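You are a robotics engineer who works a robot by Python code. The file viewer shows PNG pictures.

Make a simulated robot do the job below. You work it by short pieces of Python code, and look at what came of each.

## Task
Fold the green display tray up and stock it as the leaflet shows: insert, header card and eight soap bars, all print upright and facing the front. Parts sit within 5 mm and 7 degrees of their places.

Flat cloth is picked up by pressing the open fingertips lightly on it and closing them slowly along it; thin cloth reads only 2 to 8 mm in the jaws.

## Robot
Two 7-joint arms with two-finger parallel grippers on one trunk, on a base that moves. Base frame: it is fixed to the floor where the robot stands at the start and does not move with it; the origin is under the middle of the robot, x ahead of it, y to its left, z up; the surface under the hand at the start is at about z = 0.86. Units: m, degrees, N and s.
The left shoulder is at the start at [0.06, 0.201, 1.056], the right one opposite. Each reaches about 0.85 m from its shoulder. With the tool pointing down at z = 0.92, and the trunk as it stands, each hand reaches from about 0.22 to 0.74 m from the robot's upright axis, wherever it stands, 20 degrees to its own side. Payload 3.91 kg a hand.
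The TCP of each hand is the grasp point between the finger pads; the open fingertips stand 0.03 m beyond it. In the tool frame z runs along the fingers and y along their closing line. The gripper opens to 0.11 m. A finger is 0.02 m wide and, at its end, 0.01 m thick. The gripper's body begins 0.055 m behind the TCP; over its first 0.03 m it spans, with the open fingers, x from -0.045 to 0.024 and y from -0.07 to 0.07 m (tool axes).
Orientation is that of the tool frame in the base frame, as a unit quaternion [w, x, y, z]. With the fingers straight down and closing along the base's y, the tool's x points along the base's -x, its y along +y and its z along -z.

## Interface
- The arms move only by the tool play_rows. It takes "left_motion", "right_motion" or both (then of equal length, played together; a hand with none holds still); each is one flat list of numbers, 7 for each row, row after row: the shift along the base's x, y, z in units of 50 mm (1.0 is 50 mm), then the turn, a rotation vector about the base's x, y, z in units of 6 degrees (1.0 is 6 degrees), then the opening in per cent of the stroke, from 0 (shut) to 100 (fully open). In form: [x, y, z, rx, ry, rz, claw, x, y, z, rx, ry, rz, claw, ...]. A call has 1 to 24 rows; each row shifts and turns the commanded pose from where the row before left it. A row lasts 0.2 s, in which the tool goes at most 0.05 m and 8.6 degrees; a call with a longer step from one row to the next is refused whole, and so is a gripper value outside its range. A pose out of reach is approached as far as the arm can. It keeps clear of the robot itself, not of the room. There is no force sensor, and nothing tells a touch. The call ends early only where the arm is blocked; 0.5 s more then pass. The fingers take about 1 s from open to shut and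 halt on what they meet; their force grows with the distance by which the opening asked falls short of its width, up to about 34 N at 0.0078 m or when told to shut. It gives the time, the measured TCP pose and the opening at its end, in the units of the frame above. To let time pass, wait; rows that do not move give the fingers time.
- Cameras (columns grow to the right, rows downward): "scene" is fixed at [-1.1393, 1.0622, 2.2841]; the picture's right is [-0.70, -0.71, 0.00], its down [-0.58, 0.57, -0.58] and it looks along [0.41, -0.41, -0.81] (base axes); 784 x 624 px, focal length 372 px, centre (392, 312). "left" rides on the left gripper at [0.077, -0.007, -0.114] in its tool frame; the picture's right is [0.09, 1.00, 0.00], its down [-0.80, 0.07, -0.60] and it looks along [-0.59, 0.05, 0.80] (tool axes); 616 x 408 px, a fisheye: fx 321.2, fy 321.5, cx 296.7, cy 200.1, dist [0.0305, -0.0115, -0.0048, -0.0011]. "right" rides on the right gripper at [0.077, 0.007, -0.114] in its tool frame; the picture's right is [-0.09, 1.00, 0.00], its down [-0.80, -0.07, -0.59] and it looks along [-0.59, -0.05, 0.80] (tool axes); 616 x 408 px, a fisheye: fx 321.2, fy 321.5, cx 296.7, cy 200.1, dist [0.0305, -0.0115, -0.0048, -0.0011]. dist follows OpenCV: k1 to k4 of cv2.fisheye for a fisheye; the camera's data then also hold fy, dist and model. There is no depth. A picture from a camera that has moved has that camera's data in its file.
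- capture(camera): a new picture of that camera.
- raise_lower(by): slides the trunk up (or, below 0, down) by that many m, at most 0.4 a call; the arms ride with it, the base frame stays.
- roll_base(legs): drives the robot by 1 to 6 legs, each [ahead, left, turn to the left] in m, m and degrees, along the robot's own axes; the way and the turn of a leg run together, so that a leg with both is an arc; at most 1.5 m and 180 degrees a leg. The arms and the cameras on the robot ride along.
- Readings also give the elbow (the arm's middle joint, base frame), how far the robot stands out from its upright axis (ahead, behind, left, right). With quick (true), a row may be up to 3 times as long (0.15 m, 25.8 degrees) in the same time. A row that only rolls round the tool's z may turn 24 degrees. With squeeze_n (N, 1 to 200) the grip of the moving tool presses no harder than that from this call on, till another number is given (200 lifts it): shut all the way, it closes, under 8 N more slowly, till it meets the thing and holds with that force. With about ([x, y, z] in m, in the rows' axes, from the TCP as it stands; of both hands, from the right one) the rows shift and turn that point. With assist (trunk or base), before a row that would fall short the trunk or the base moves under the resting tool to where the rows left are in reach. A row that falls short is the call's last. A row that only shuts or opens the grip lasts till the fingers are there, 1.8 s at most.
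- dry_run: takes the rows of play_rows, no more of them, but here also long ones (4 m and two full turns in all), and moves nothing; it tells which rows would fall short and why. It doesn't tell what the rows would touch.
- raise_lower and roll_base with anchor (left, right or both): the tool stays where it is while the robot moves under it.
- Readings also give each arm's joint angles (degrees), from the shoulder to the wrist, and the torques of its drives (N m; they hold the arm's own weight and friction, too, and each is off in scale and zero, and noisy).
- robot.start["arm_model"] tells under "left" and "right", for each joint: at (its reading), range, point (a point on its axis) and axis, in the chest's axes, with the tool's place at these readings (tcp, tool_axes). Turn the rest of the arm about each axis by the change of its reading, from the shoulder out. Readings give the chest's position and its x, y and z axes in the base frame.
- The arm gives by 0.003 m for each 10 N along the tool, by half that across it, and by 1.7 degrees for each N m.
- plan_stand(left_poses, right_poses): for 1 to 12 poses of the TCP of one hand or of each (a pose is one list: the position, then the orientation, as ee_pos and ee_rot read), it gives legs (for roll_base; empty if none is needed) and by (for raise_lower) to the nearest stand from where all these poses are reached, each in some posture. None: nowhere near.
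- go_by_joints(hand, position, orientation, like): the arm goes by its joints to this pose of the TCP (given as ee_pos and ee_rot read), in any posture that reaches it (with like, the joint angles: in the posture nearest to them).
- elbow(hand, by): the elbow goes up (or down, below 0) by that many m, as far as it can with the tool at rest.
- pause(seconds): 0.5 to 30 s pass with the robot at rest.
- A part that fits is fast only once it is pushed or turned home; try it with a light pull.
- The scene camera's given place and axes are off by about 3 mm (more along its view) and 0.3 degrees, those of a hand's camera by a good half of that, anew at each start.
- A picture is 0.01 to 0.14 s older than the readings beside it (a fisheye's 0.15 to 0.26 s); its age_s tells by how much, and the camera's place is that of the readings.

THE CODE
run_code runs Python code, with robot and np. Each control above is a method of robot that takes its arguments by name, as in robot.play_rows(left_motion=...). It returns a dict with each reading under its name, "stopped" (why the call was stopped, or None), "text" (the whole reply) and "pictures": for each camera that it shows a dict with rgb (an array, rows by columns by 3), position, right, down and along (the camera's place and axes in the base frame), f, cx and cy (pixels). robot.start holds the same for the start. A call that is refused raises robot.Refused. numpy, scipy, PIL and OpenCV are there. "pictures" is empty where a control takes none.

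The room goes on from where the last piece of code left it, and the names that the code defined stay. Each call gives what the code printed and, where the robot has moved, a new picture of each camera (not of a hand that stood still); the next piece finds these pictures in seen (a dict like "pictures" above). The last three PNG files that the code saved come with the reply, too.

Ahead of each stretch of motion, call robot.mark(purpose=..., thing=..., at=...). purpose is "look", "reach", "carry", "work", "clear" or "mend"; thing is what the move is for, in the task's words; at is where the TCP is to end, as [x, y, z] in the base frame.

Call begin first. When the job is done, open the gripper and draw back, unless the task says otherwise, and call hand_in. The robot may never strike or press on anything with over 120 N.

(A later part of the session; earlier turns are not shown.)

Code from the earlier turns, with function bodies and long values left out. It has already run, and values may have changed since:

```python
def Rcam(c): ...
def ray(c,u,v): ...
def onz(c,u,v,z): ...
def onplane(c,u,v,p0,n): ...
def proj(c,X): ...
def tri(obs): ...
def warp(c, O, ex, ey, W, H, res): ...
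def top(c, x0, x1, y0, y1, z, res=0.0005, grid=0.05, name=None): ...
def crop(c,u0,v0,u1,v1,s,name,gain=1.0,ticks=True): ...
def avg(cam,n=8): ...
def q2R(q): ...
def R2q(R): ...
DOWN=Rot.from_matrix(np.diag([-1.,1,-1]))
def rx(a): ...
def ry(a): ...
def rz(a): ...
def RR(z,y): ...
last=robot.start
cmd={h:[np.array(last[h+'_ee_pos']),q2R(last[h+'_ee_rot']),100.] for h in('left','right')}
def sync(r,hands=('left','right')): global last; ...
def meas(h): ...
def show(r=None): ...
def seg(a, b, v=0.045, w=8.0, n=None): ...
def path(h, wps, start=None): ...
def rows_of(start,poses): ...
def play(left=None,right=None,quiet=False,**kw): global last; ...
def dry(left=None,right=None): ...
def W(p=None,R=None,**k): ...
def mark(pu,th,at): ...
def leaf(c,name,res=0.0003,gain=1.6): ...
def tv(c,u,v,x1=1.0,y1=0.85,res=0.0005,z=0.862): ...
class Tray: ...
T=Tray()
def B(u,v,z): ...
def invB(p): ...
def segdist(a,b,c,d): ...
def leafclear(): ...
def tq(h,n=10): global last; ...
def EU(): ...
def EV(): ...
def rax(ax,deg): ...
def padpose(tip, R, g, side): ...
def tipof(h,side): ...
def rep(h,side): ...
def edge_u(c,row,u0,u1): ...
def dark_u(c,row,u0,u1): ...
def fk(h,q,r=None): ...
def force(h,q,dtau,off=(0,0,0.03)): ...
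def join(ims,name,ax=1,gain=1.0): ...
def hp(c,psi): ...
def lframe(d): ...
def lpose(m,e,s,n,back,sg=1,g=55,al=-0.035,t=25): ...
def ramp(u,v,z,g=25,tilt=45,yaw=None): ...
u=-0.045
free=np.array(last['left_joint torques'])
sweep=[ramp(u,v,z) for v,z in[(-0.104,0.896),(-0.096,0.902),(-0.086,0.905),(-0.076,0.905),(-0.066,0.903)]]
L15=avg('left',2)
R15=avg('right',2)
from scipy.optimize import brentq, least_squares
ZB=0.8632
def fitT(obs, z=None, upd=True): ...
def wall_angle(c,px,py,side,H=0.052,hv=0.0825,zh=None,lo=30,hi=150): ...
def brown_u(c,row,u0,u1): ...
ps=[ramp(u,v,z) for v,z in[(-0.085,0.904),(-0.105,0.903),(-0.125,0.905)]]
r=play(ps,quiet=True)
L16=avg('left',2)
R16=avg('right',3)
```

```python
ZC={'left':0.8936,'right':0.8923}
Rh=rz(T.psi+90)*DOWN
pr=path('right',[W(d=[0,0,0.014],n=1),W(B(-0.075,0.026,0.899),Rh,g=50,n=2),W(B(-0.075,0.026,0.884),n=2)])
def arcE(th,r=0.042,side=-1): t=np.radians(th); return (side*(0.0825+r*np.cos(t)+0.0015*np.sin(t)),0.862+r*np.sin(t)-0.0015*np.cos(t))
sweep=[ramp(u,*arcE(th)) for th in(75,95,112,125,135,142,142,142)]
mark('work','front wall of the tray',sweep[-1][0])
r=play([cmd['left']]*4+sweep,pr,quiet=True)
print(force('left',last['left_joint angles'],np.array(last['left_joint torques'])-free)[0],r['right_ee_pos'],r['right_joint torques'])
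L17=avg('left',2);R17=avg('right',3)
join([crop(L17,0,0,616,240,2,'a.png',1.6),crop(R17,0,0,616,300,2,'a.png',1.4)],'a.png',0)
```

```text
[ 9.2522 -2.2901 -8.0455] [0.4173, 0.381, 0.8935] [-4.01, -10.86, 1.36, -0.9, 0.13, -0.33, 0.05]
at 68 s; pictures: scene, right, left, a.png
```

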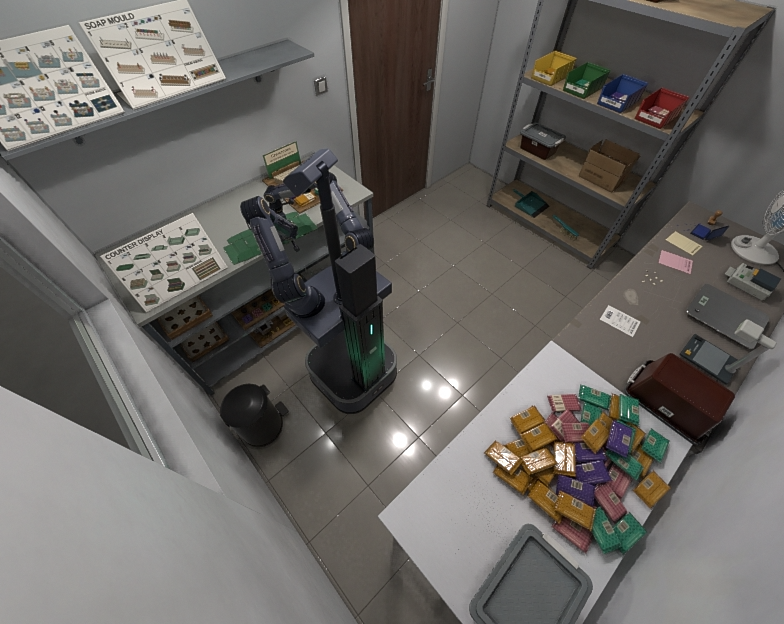

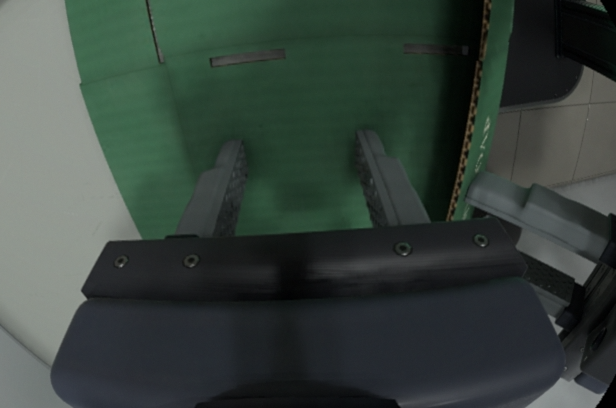

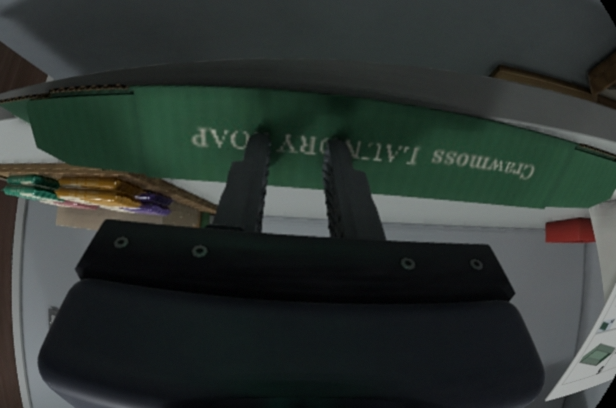

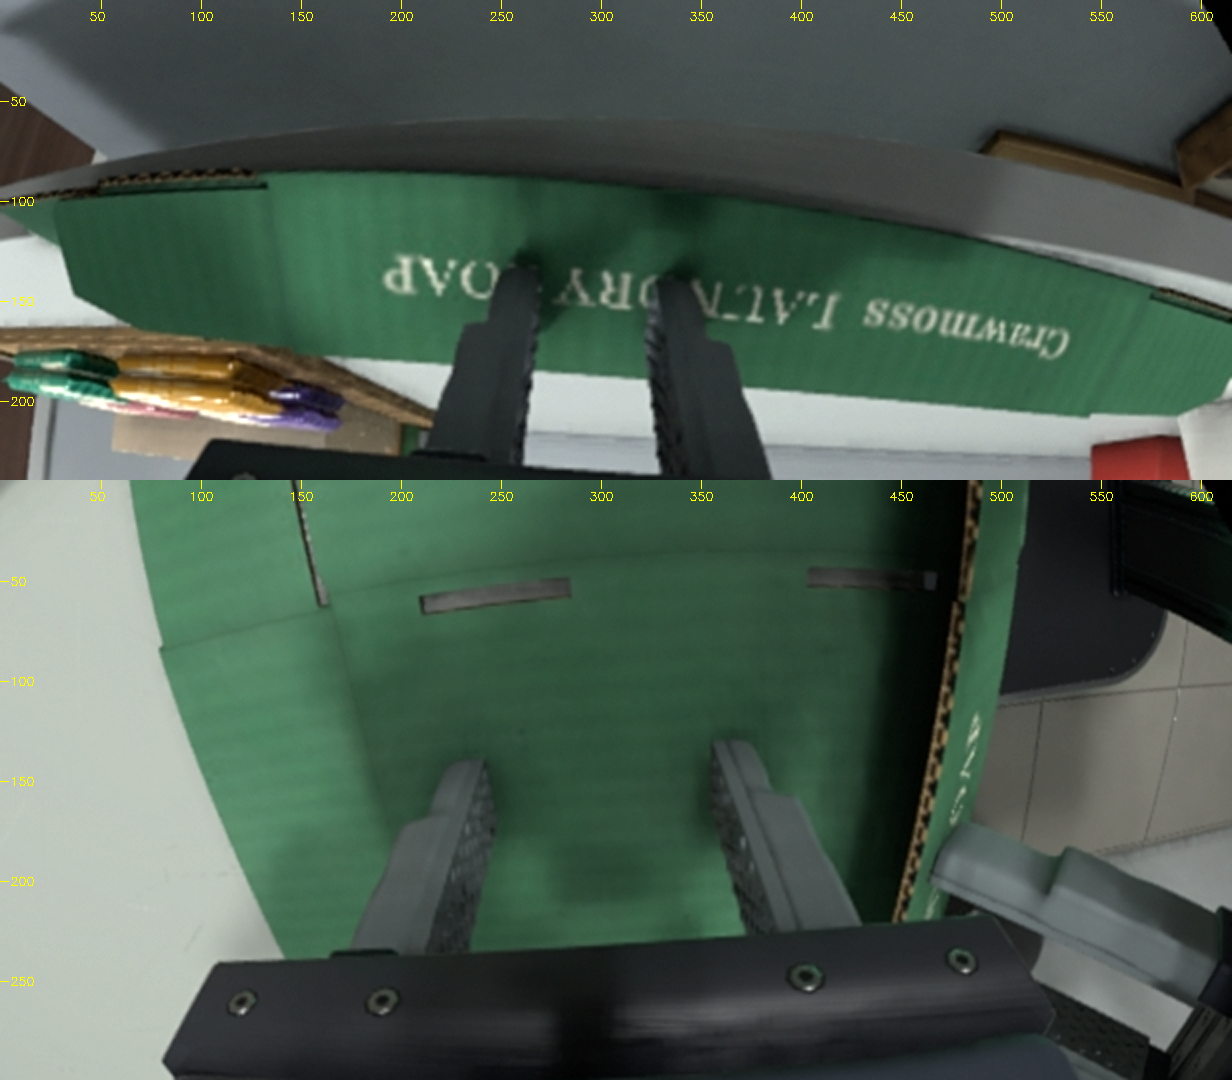

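```python
fitT([(R17,209.5,62,(-0.1265,0.0608)),(R17,285,53,(-0.1265,0.0268)),(R17,402.5,48,(-0.1265,-0.0268))],z=0.8627)
print([wall_angle(R17,brown_u(R17,row,440,490),row,-1,hi=170) for row in(110,150,190)])
ps=[ramp(u,v,z) for v,z in[(-0.070,0.901),(-0.090,0.904),(-0.112,0.906)]]
mark('clear','front wall of the tray',ps[-1][0])
r=play(ps,quiet=True)
L18=avg('left',2);R18=avg('right',3)
print([wall_angle(R18,brown_u(R18,row,480,600),row,-1) for row in(110,150,190)])
join([crop(L18,0,0,616,240,2,'a.png',1.6),crop(R18,0,0,616,300,2,'a.png',1.4)],'a.png',0)
```

```text
fit [  0.4043   0.4604 -10.2455] res mm [-0.3  0.1  0.3 -0.2 -0.1  0. ]
[[135.0], [135.0], [135.0]]
[[87.0], [87.0], [87.5]]
at 69 s; pictures: scene, left, a.png
```

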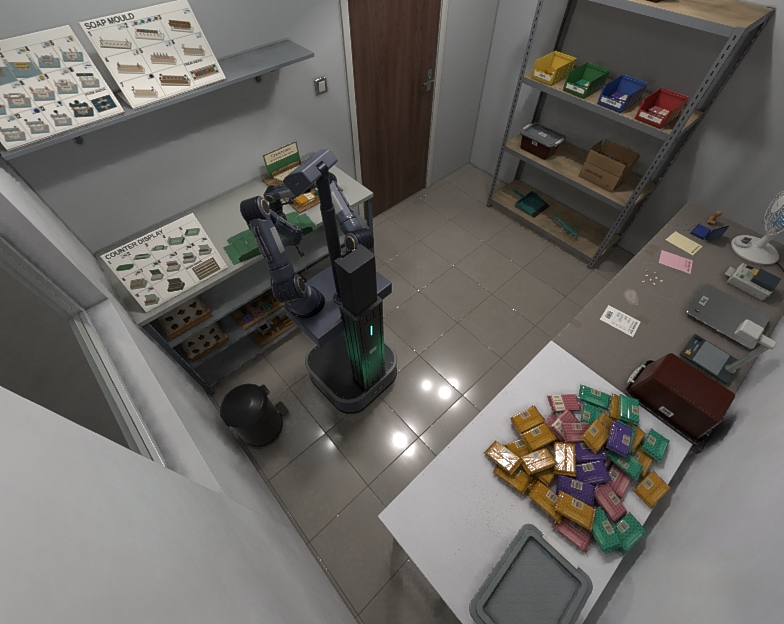

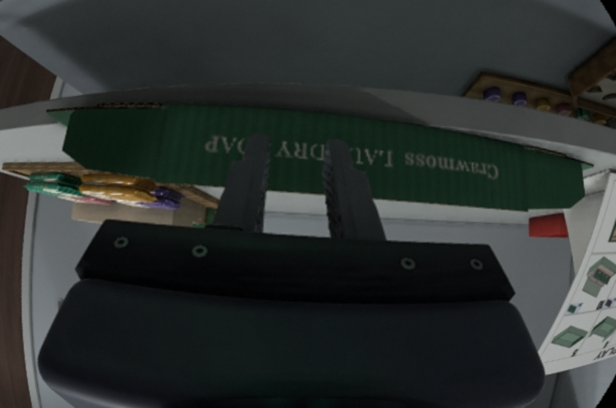

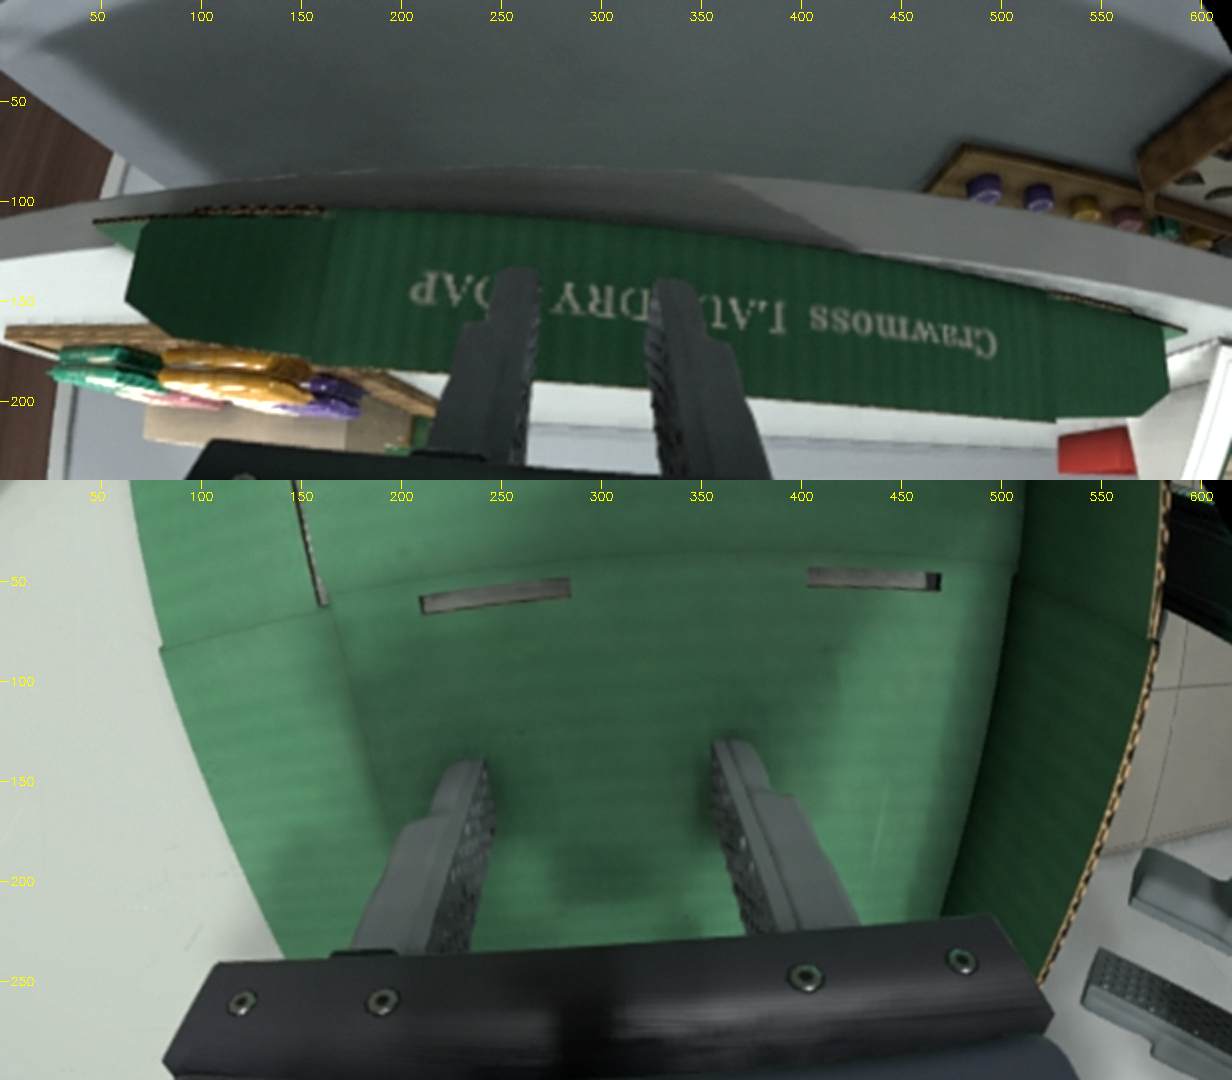

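```python
Lwait=[np.array([0.17,0.70,1.03]),rz(-20)*ry(-45)*DOWN,25]
a=ramp(u+0.02,-0.16,0.925)
pl=seg(cmd['left'],a,v=0.03)+seg(a,Lwait)
Rh=rz(T.psi+90)*DOWN
gp=B(0,-0.084,0.904)
pr=[cmd['right']]*2+path('right',[W(B(-0.072,0.022,0.935),n=2),W(B(-0.055,0.0,0.962),n=1),W(B(-0.008,-0.075,0.962),g=40,n=3),W(B(0,-0.084,0.945),n=1),W(gp,g=30,n=3)])
dry(pl,None);dry(None,pr)
mark('reach','front wall of the tray',gp)
r=play(pl,pr)
R19=avg('right',2);L19=avg('left',2)
join([crop(L19,0,0,616,240,2,'a.png',1.6),crop(R19,0,0,616,300,2,'a.png',1.4)],'a.png',0)
```

```text
every row is in reach
every row is in reach
t 73.3 stopped None
left [0.1726 0.6999 1.0299] err mm [ 2.6 -0.1 -0.1] deg [ 0.1 -0.  -0. ] w 0.027 
   q [-37.7, -22.3, -39.5, 142.5, -43.1, 16.7, 4.3] elbow [-0.222, 0.8465, 1.3224] tq [0.32, 3.04, 2.48, -5.0, -0.02, -0.73, 0.02]
right [0.3206 0.4745 0.9046] err mm [-1.1 -0.8  0.6] deg [-0.3  0.  -0.2] w 0.0331 
   q [-8.2, 56.5, 28.7, 83.0, -47.2, 64.8, -23.7] elbow [0.1605, 0.2389, 1.2435] tq [-4.92, -17.3, 3.84, -3.68, -0.01, 0.02, -0.01]
at 73 s; pictures: scene, right, left, a.png
```

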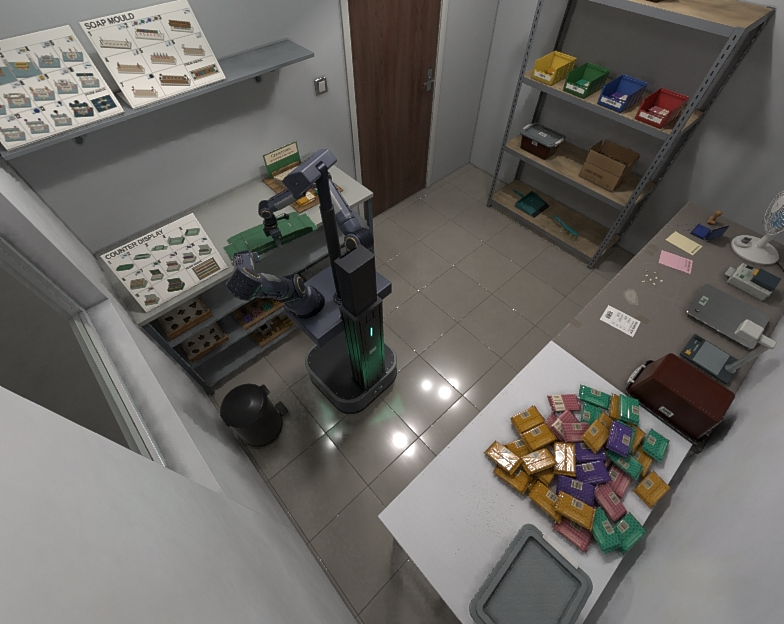

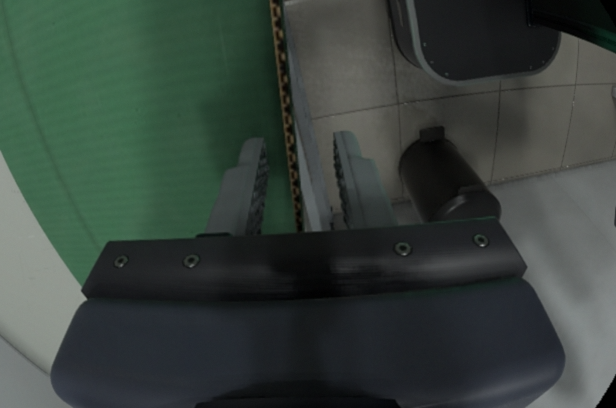

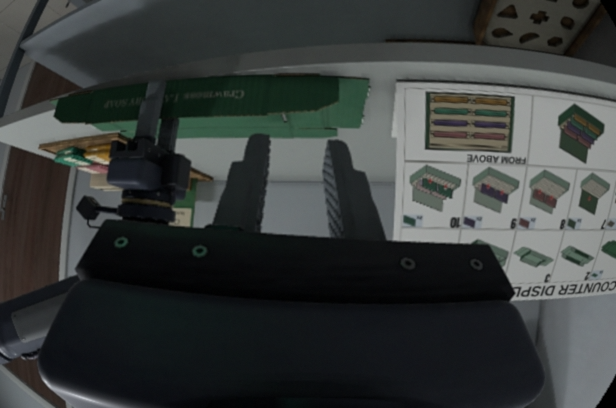

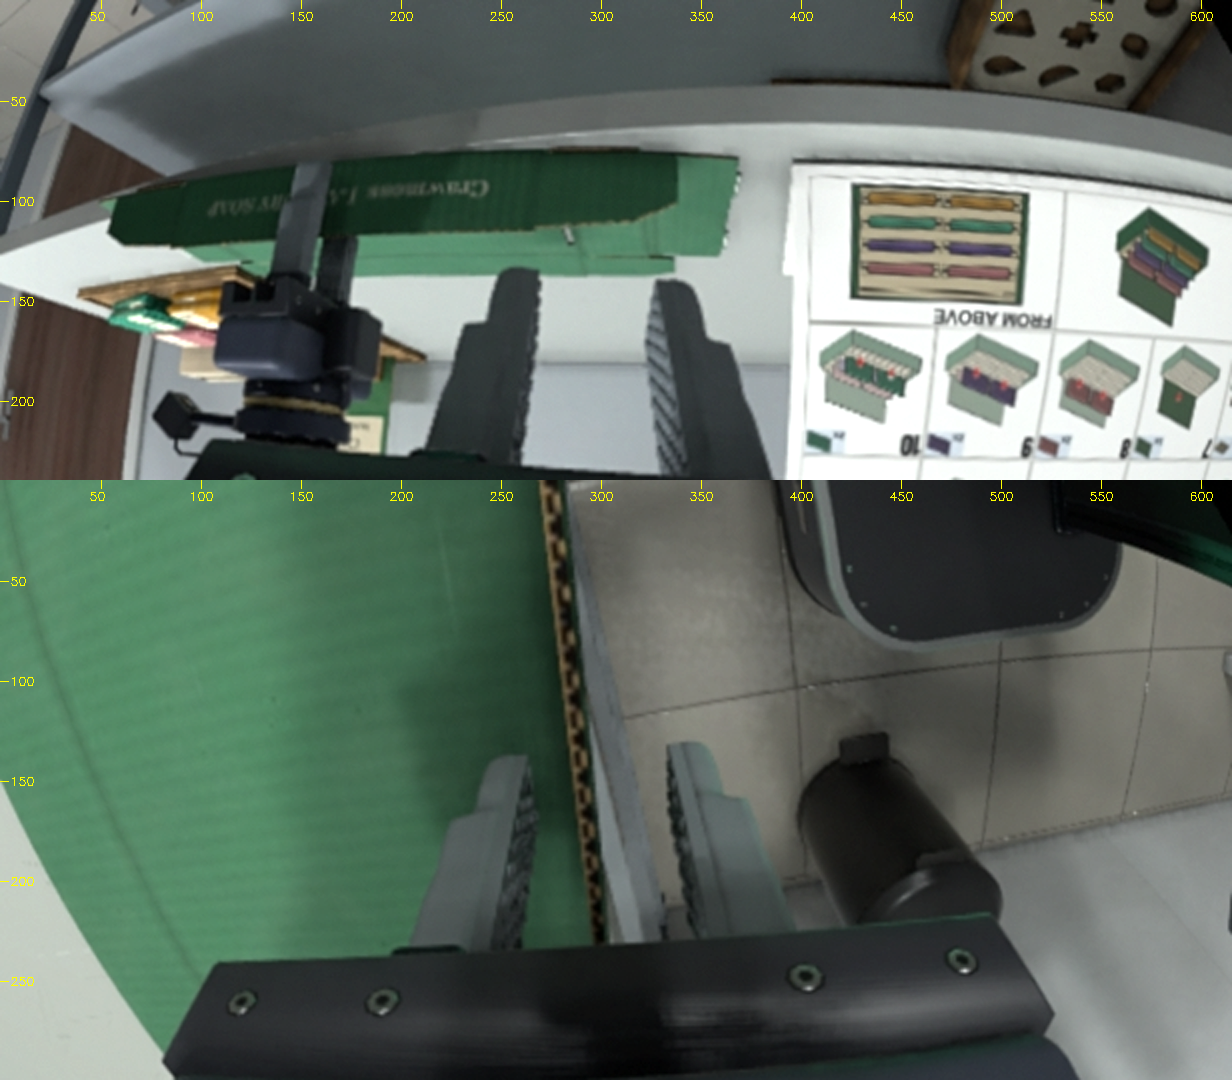

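```python
L19=avg('left',5)
def carryN(c,psi,dz,tilt,g=0):
    R=rz(psi)*ry(-tilt)*rz(90)*DOWN
    hinge=np.array([c[0],c[1],0.862+dz])+rz(psi).apply([-0.0835,0,0])
    return [hinge+(rz(psi)*ry(-tilt)).apply([0,0,0.042]),R,g]
c0=cmd['right'];cl=[c0[0]+0.002*EV(),c0[1],0]
up=carryN([0.35,0.48],T.psi,0.05,5)
mark('carry','green display tray',up[0])
r=play(right=[cl],quiet=True,squeeze_n=30)
r=play(right=seg(cl,carryN(T.c,T.psi,0.025,5),n=2)+seg(carryN(T.c,T.psi,0.025,5),up,n=3))
R20=avg('right',2);L20=avg('left',2)
join([crop(L20,0,0,616,240,2,'a.png',1.6),crop(R20,0,0,616,300,2,'a.png',1.4)],'a.png',0)
leaf(L19,'b.png',gain=1.0)
```

```text
t 76.0 stopped None
left [0.173  0.6999 1.0298] err mm [ 3.  -0.1 -0.2] deg [ 0.1 -0.  -0. ] w 0.027 
   q [-37.9, -22.3, -39.5, 142.3, -42.9, 16.9, 4.3] elbow [-0.2198, 0.8456, 1.3201] tq [-0.67, 3.13, 2.16, -5.35, 0.1, -0.88, -0.04]
right [0.2624 0.4948 0.9532] err mm [-1.8 -0.7 -0.6] deg [0.  0.  0.1] w 0.0024 
   q [-13.5, 46.8, 31.0, 94.7, -47.8, 63.5, -12.7] elbow [0.1205, 0.2377, 1.2924] tq [-4.12, -14.54, 4.12, -4.53, -0.04, 0.14, 0.0]
at 76 s; pictures: scene, right, a.png, b.png
```

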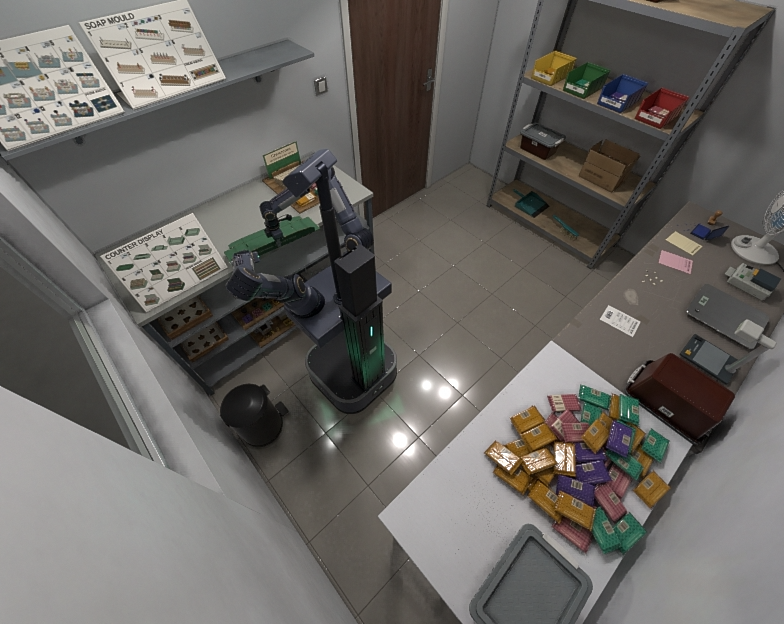

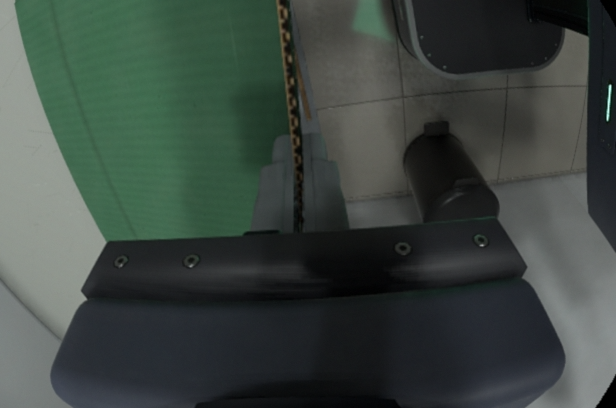

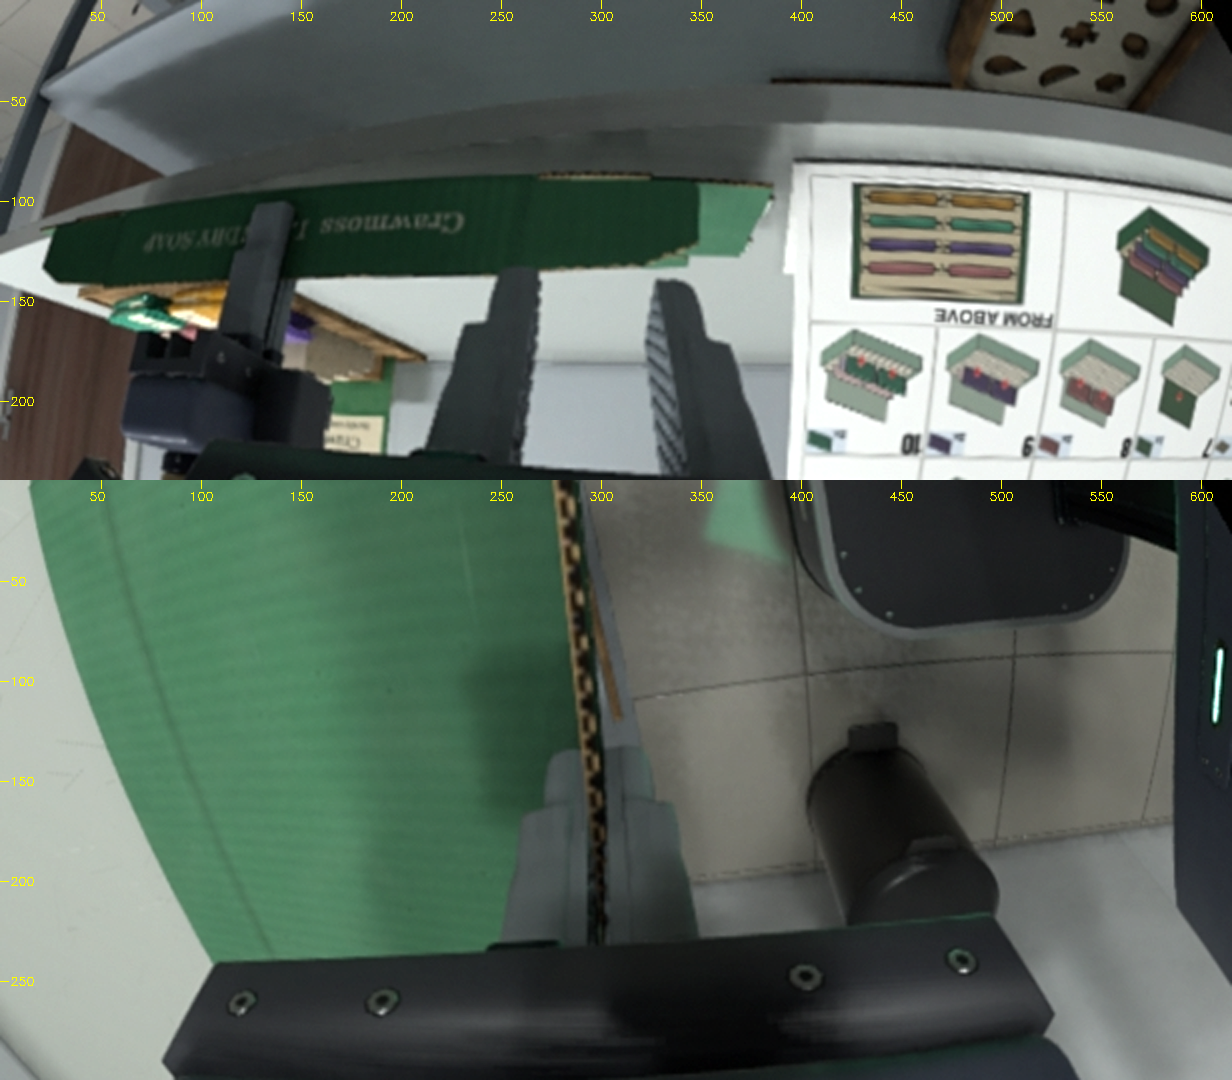

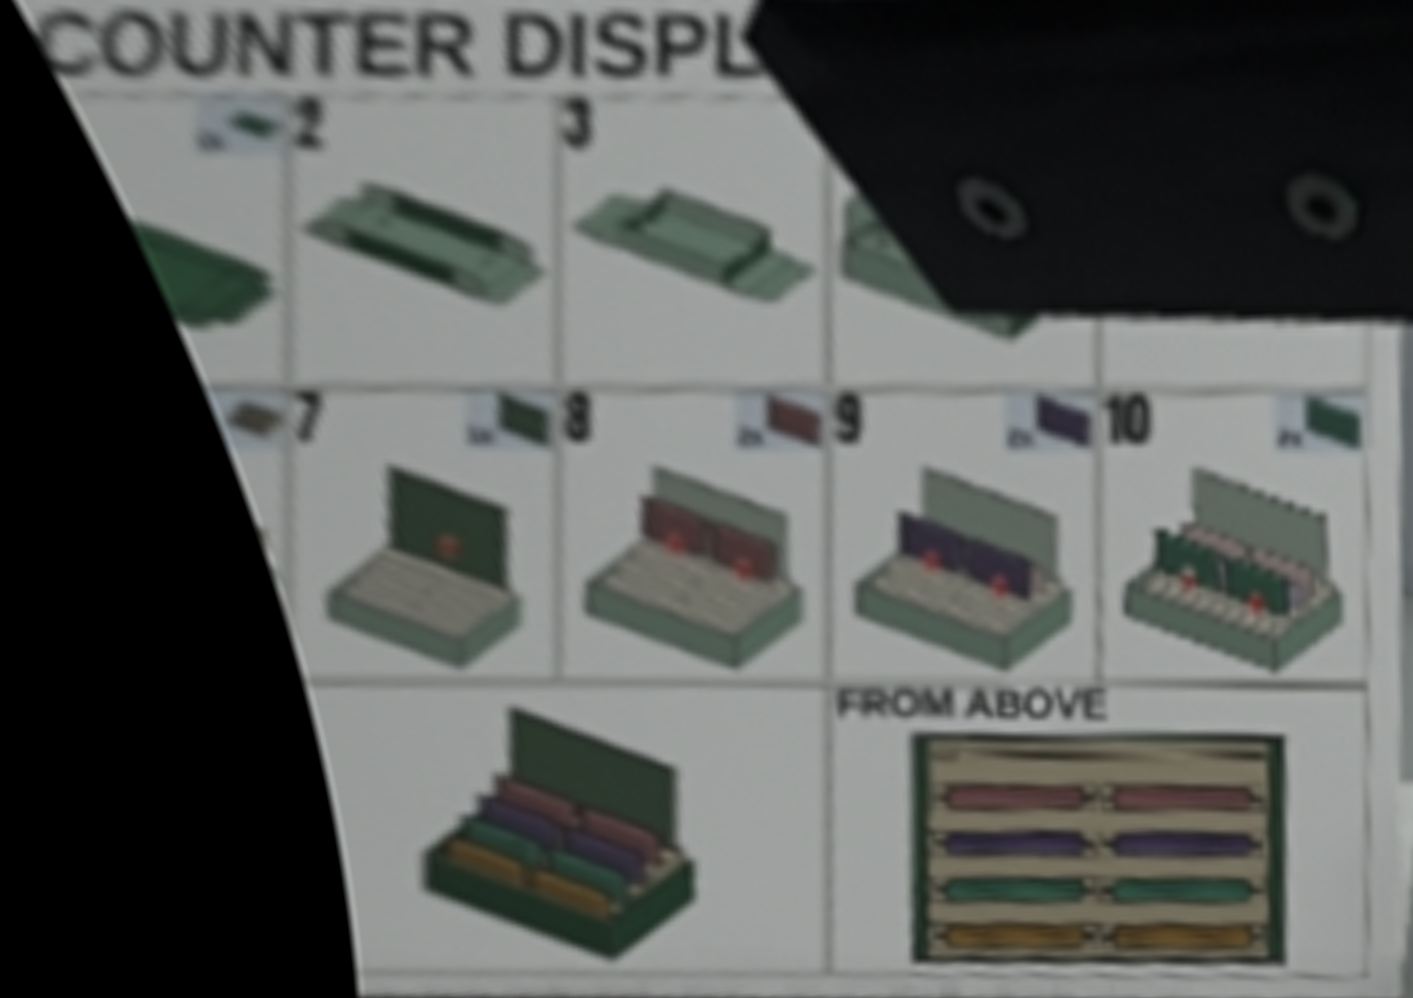

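```python
def droop(c,row,u0,u1,dist=0.1655):
    p,R=meas('right');hinge=p+R.apply([0,0,0.042]);ax=R.apply([1,0,0]);d=ray(c,dark_u(c,row,u0,u1),row)
    ts=np.linspace(0.1,0.4,3000);X=c['position']+ts[:,None]*d-hinge;Xp=X-np.outer(X@ax,ax);i=np.argmin(abs(np.linalg.norm(Xp,axis=1)-dist));return Xp[i],hinge
print(droop(R20,85,50,90),droop(R20,150,75,110))
psi0=T.psi;psi1=-182.2
N=21;pr=[]
for i in range(1,N+1):
    s=i/N;pr.append(carryN([0.35,0.48],psi0+(psi1-psi0)*s,0.055,6))
dn=[carryN([0.365,0.473],psi1,0.035,6),carryN([0.375,0.47],psi1,0.015,4),carryN([0.375,0.47],psi1,0.002,1)]
dry(None,pr+dn)
```

```text
(array([ 0.1601, -0.0287, -0.0302]), array([0.266 , 0.4942, 0.9114])) (array([ 0.1602, -0.0287, -0.0299]), array([0.266 , 0.4942, 0.9114]))
every row is in reach
at 76 s; pictures: scene
```

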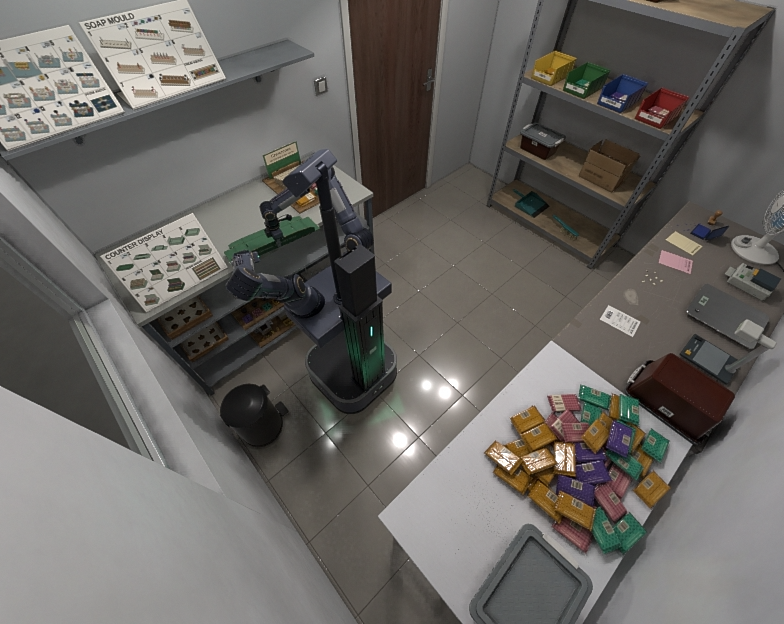

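```python
N=21;pr=[carryN([0.35,0.48],psi0-1,0.066,8)]
for i in range(1,N+1):
    s=i/N;pr.append(carryN([0.35,0.48],psi0-1+(psi1-psi0+1)*s,0.072,9))
dn=[carryN([0.362,0.474],psi1,0.052,8),carryN([0.372,0.47],psi1,0.030,5),carryN([0.375,0.47],psi1,0.012,0),carryN([0.375,0.47],psi1,0.001,-2)]
r=dry(None,pr[::2]+dn)
if 'every row' in r['text']:
    mark('carry','green display tray',dn[-1][0])
    r=play(right=pr+dn)
    R21=avg('right',2);L21=avg('left',2)
    join([crop(L21,0,0,616,240,2,'a.png',1.6),crop(R21,0,0,616,300,2,'a.png',1.4)],'a.png',0)
```

```text
every row is in reach
t 82.0 stopped None
left [0.1729 0.7    1.0299] err mm [ 2.9  0.  -0.1] deg [ 0.  -0.2 -0. ] w 0.027 
   q [-37.7, -22.4, -39.4, 142.5, -43.0, 16.9, 4.3] elbow [-0.2224, 0.847, 1.3248] tq [-0.15, 3.08, 2.24, -5.13, 0.01, -0.83, -0.01]
right [0.4552 0.4656 0.9045] err mm [-1.8 -1.3 -0.5] deg [-0.   0.1 -0.1] w 0.0024 
   q [-17.3, 69.9, 7.0, 45.1, -27.5, 72.5, 122.3] elbow [0.1851, 0.3135, 1.1987] tq [-6.12, -20.61, 1.55, -5.01, -0.06, 0.03, 0.04]
at 82 s; pictures: scene, right, a.png
```

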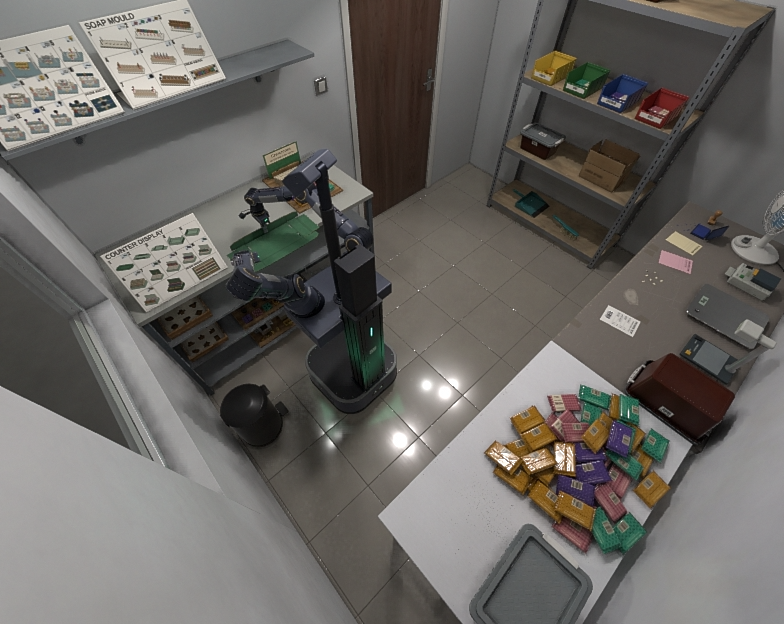

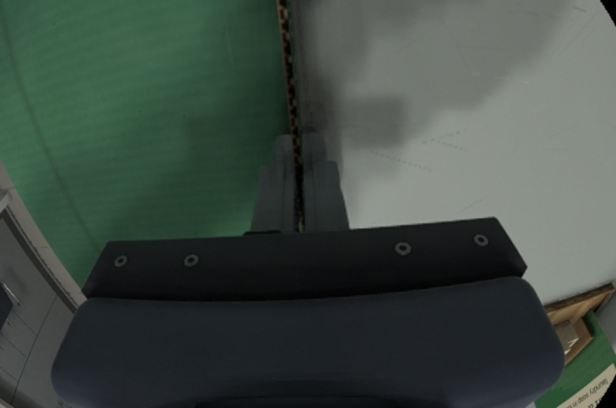

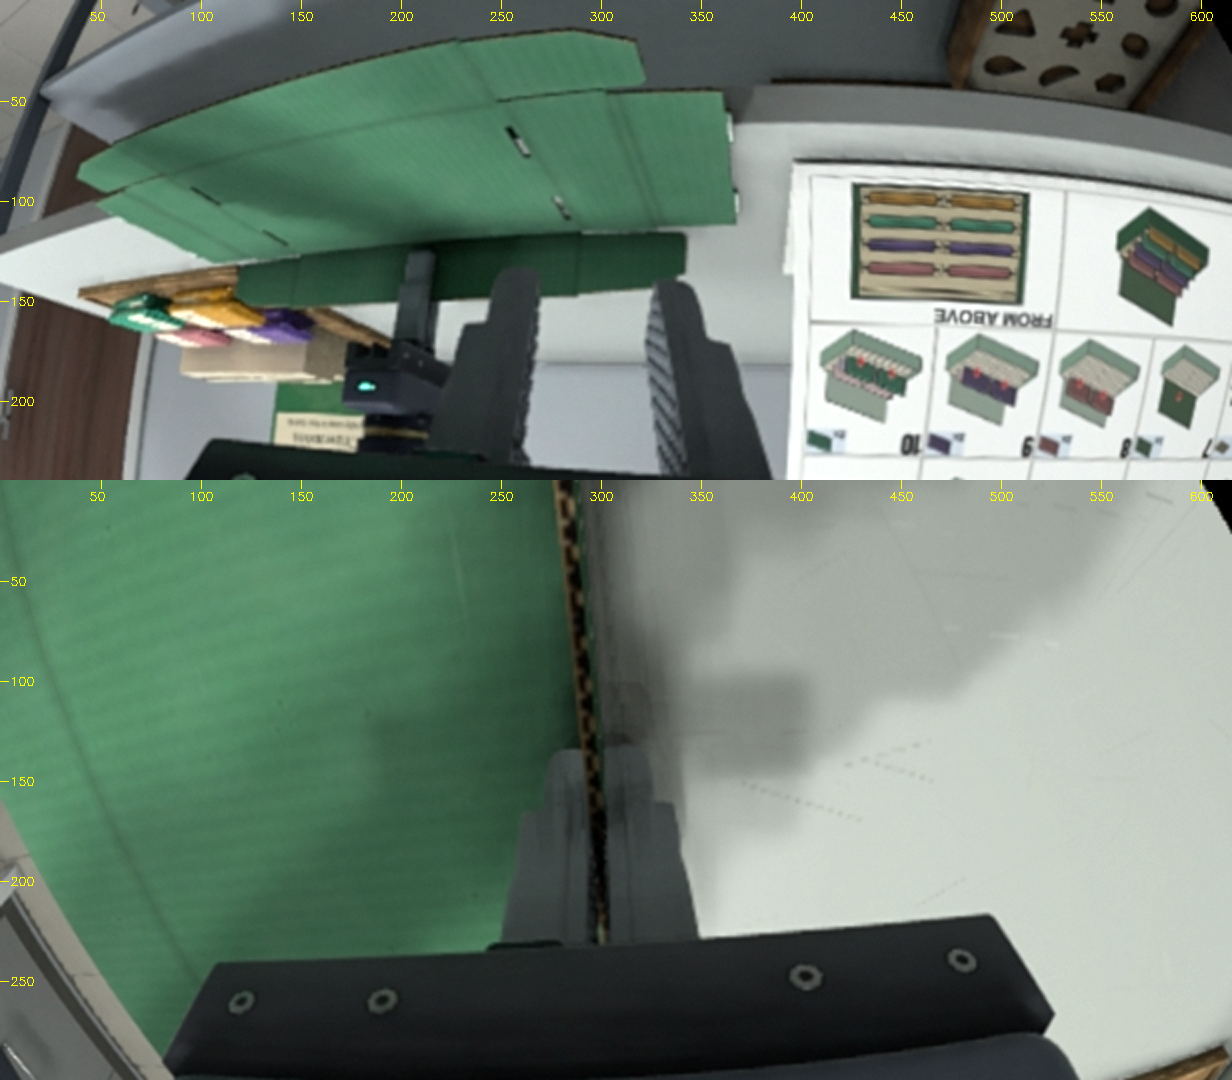

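```python
T.c=np.array([0.375,0.469]);T.psi=-2.2
Rh=rz(T.psi-90)*DOWN
c0=cmd['right'];u=0.04
pr=[[c0[0],c0[1],25]]
mark('clear','front wall of the tray',c0[0]+[0,0,0.055])
r=play(right=pr,quiet=True,squeeze_n=200)
pr=path('right',[W(c0[0]+[0,0,0.052],Rh,n=2),W(B(0.03,0.05,0.96),g=38,n=1),W(B(0.058,0.014,0.945),g=50,n=2),W(B(0.06,0.012,0.903),n=2),W(B(0.06,0.012,0.883),n=3)])
a=ramp(u+0.03,-0.19,0.90);b=ramp(u,-0.160,0.846);c=ramp(u,-0.120,0.838)
pl=seg(cmd['left'],a)+seg(a,b,v=0.03)+seg(b,c,v=0.018)
dry(pl,None);dry(None,pr)
mark('reach','back wall of the tray',c[0])
r=play(pl,pr)
R22=avg('right',3);L22=avg('left',2)
join([crop(L22,0,0,616,240,2,'a.png',1.6),crop(R22,0,0,616,300,2,'a.png',1.4)],'a.png',0)
```

```text
left hand would fall short: row 3 (row 3: joint 4 at its end (1 is at the shoulder); short by 0.01 m and 1.0 degrees; another posture of the arm reaches the last pose; with assist the robot looks for a place from which the rows are in reach)
every row is in reach
t 85.6 stopped None
left [0.1667 0.6169 0.9673] err mm [-61.7 102.2 115.2] deg [ 0.1  0.5 -8.2] w 0.027 
   q [11.4, 6.8, 30.5, 152.5, 50.4, -29.7, -56.2] elbow [-0.0805, 0.7901, 1.3692] tq [-1.0, -5.22, 1.08, -3.93, -0.34, -0.35, 0.01]
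right [0.4237 0.4948 0.9595] err mm [ 34.4 -33.7  76.5] deg [-0.1 -0.1 -0.1] w 0.0422 
   q [-22.1, 64.9, 7.4, 47.3, -25.3, 78.2, 125.8] elbow [0.1678, 0.3274, 1.2315] tq [-5.64, -19.4, 2.01, -5.9, 0.08, 0.15, -0.02]
at 86 s; pictures: scene, right, left, a.png
```

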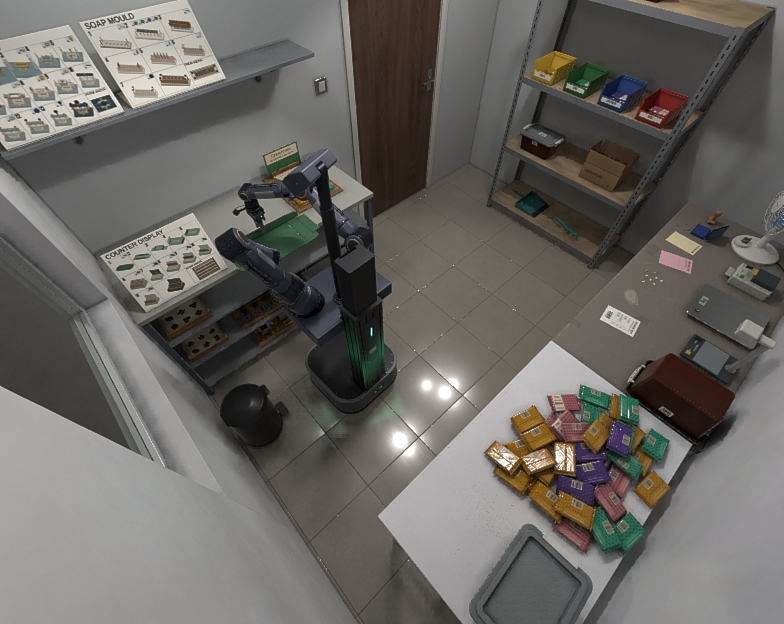

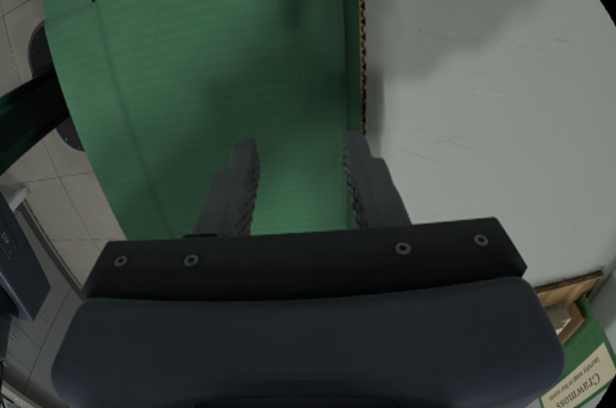

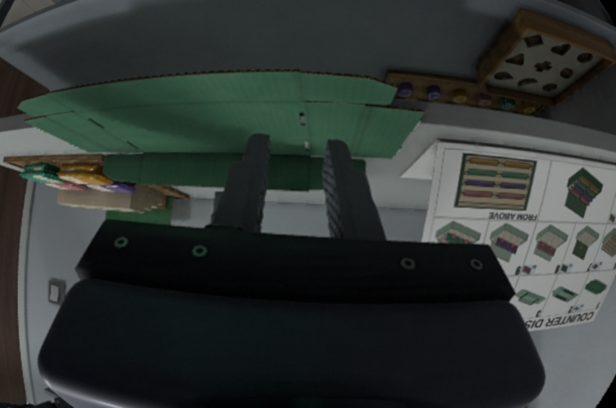

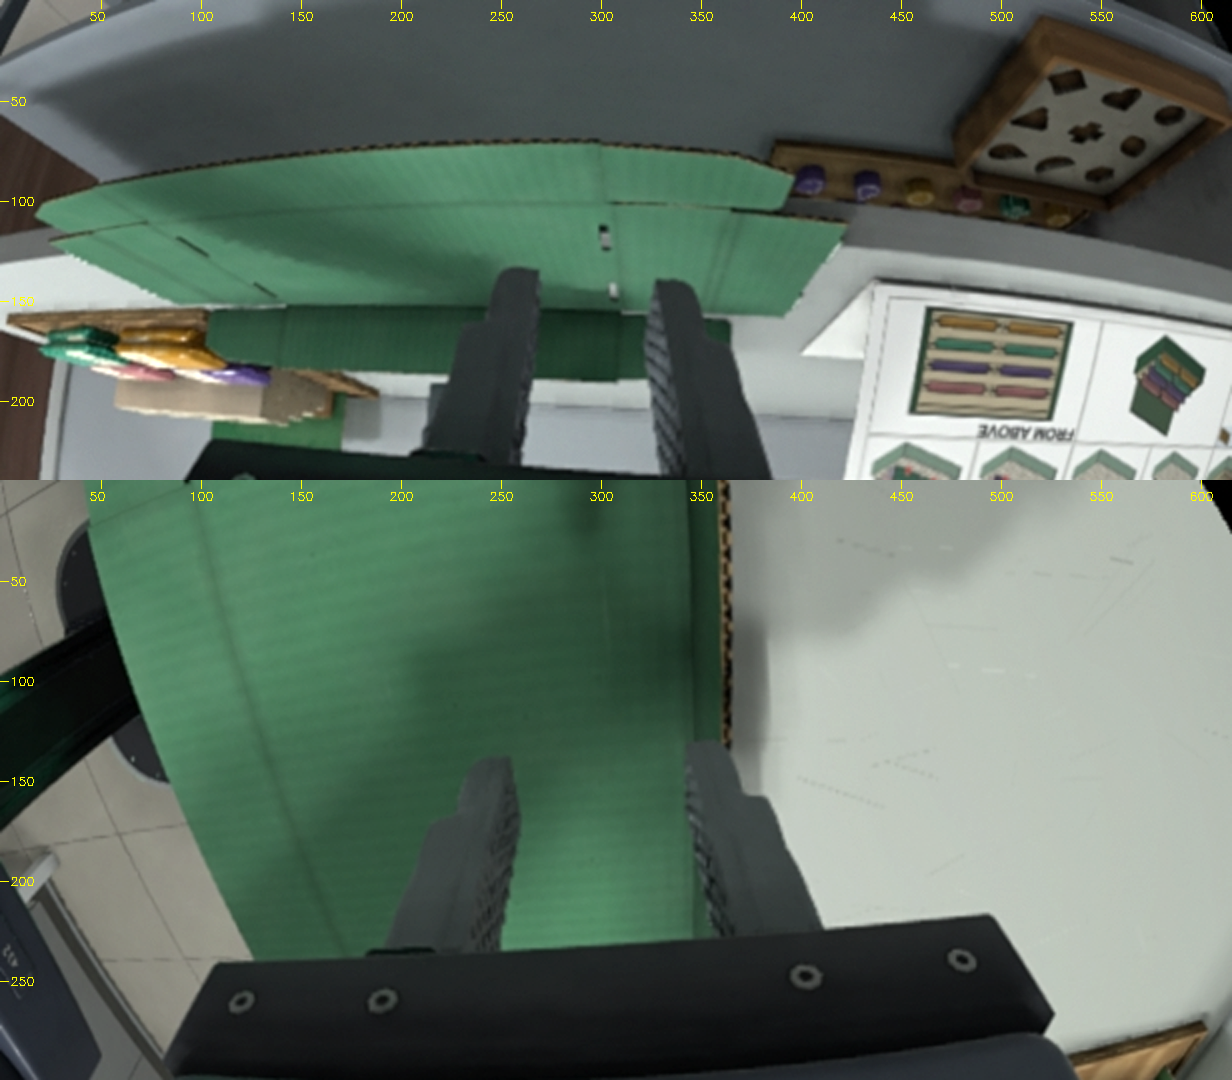

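```python
print(last['text'][:400])
sync(last);cmd['right'][2]=38
class Short(Exception): pass
def chk(h,ps):
    k=int(np.ceil(len(ps)/24));q=ps[::-1][::k][::-1]
    r=robot.dry_run(**{h+'_motion':rows_of(cmd[h],q)});return r['text']
def play(left=None,right=None,quiet=False,check=True,**kw):
    global last
    ps={h:list(p) for h,p in(('left',left),('right',right)) if p}
    N=max(len(p) for p in ps.values())
    for h in ps: ps[h]+=[ps[h][-1]]*(N-len(ps[h]))
    if check:
        k=int(np.ceil(N/24))
        t=robot.dry_run(**{h+'_motion':rows_of(cmd[h],p[::-1][::k][::-1]) for h,p in ps.items()})['text']
        if 'every row is in reach' not in t: raise Short(t)
    k=int(np.ceil(N/24)); st=int(np.ceil(N/k))
    for i in range(0,N,st):
        a={h+'_motion':rows_of(cmd[h],p[i:i+st]) for h,p in ps.items()}
        r=robot.play_rows(**a,**kw); last=r
        for h,p in ps.items(): cmd[h]=list(p[i:i+st][-1])
        bad=any(np.linalg.norm(meas(h)[0]-cmd[h][0])>0.02 for h in ps)
        if r['stopped'] or bad or not r['text'].startswith('time_s'):
            print('NOTE',r['text'][:500]); show(r)
            if r['stopped'] or bad: sync(r,list(ps)); raise Short('stopped')
    if not quiet: show(r)
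    return r
pr=path('right',[W(B(0.058,0.014,0.945),g=50,n=2),W(B(0.06,0.012,0.903),n=2),W(B(0.06,0.012,0.883),n=3)])
a=ramp(u+0.05,-0.170,0.905);b=ramp(u,-0.158,0.846);c=ramp(u,-0.120,0.838)
pl=seg(cmd['left'],a,v=0.03)+seg(a,b,v=0.03)+seg(b,c,v=0.018)
r=play(pl,pr)
R22=avg('right',3);L22=avg('left',2)
join([crop(L22,0,0,616,240,2,'a.png',1.6),crop(R22,0,0,616,300,2,'a.png',1.4)],'a.png',0)
```

```text
time_s: 85.6
left_ee_pos: [0.1667, 0.6169, 0.9673]
left_ee_rot: [0.377, 0.084, 0.922, -0.034]
left_grip_width: 0.027
left_joint angles: [11.4, 6.8, 30.5, 152.5, 50.4, -29.7, -56.2]
left_joint torques: [-1.0, -5.22, 1.08, -3.93, -0.34, -0.35, 0.01]
left_elbow: [-0.0805, 0.7901, 1.3692]
left hand out of reach, approached as far as the arm can: row 3 (row 3: joint 4 at its end (1 is at the shoulder);
t 88.0 stopped None
left [0.2296 0.5135 0.8513] err mm [ 1.2 -1.2 -0.8] deg [ 0.1  0.2 -0. ] w 0.027 
   q [-6.4, 58.1, 25.4, 133.2, 45.5, -68.1, -39.9] elbow [0.1673, 0.7001, 1.2362] tq [-3.66, -12.09, 2.82, -0.61, -0.42, -0.61, 0.01]
right [0.3909 0.5293 0.8928] err mm [1.6 0.8 9.8] deg [0. 0. 0.] w 0.0552 
   q [-24.5, 68.2, 5.8, 56.6, -25.4, 67.0, 132.1] elbow [0.1689, 0.3443, 1.2206] tq [-3.58, -9.5, 0.6, -1.48, 0.14, -0.72, 0.07]
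at 88 s; pictures: scene, right, left, a.png
```

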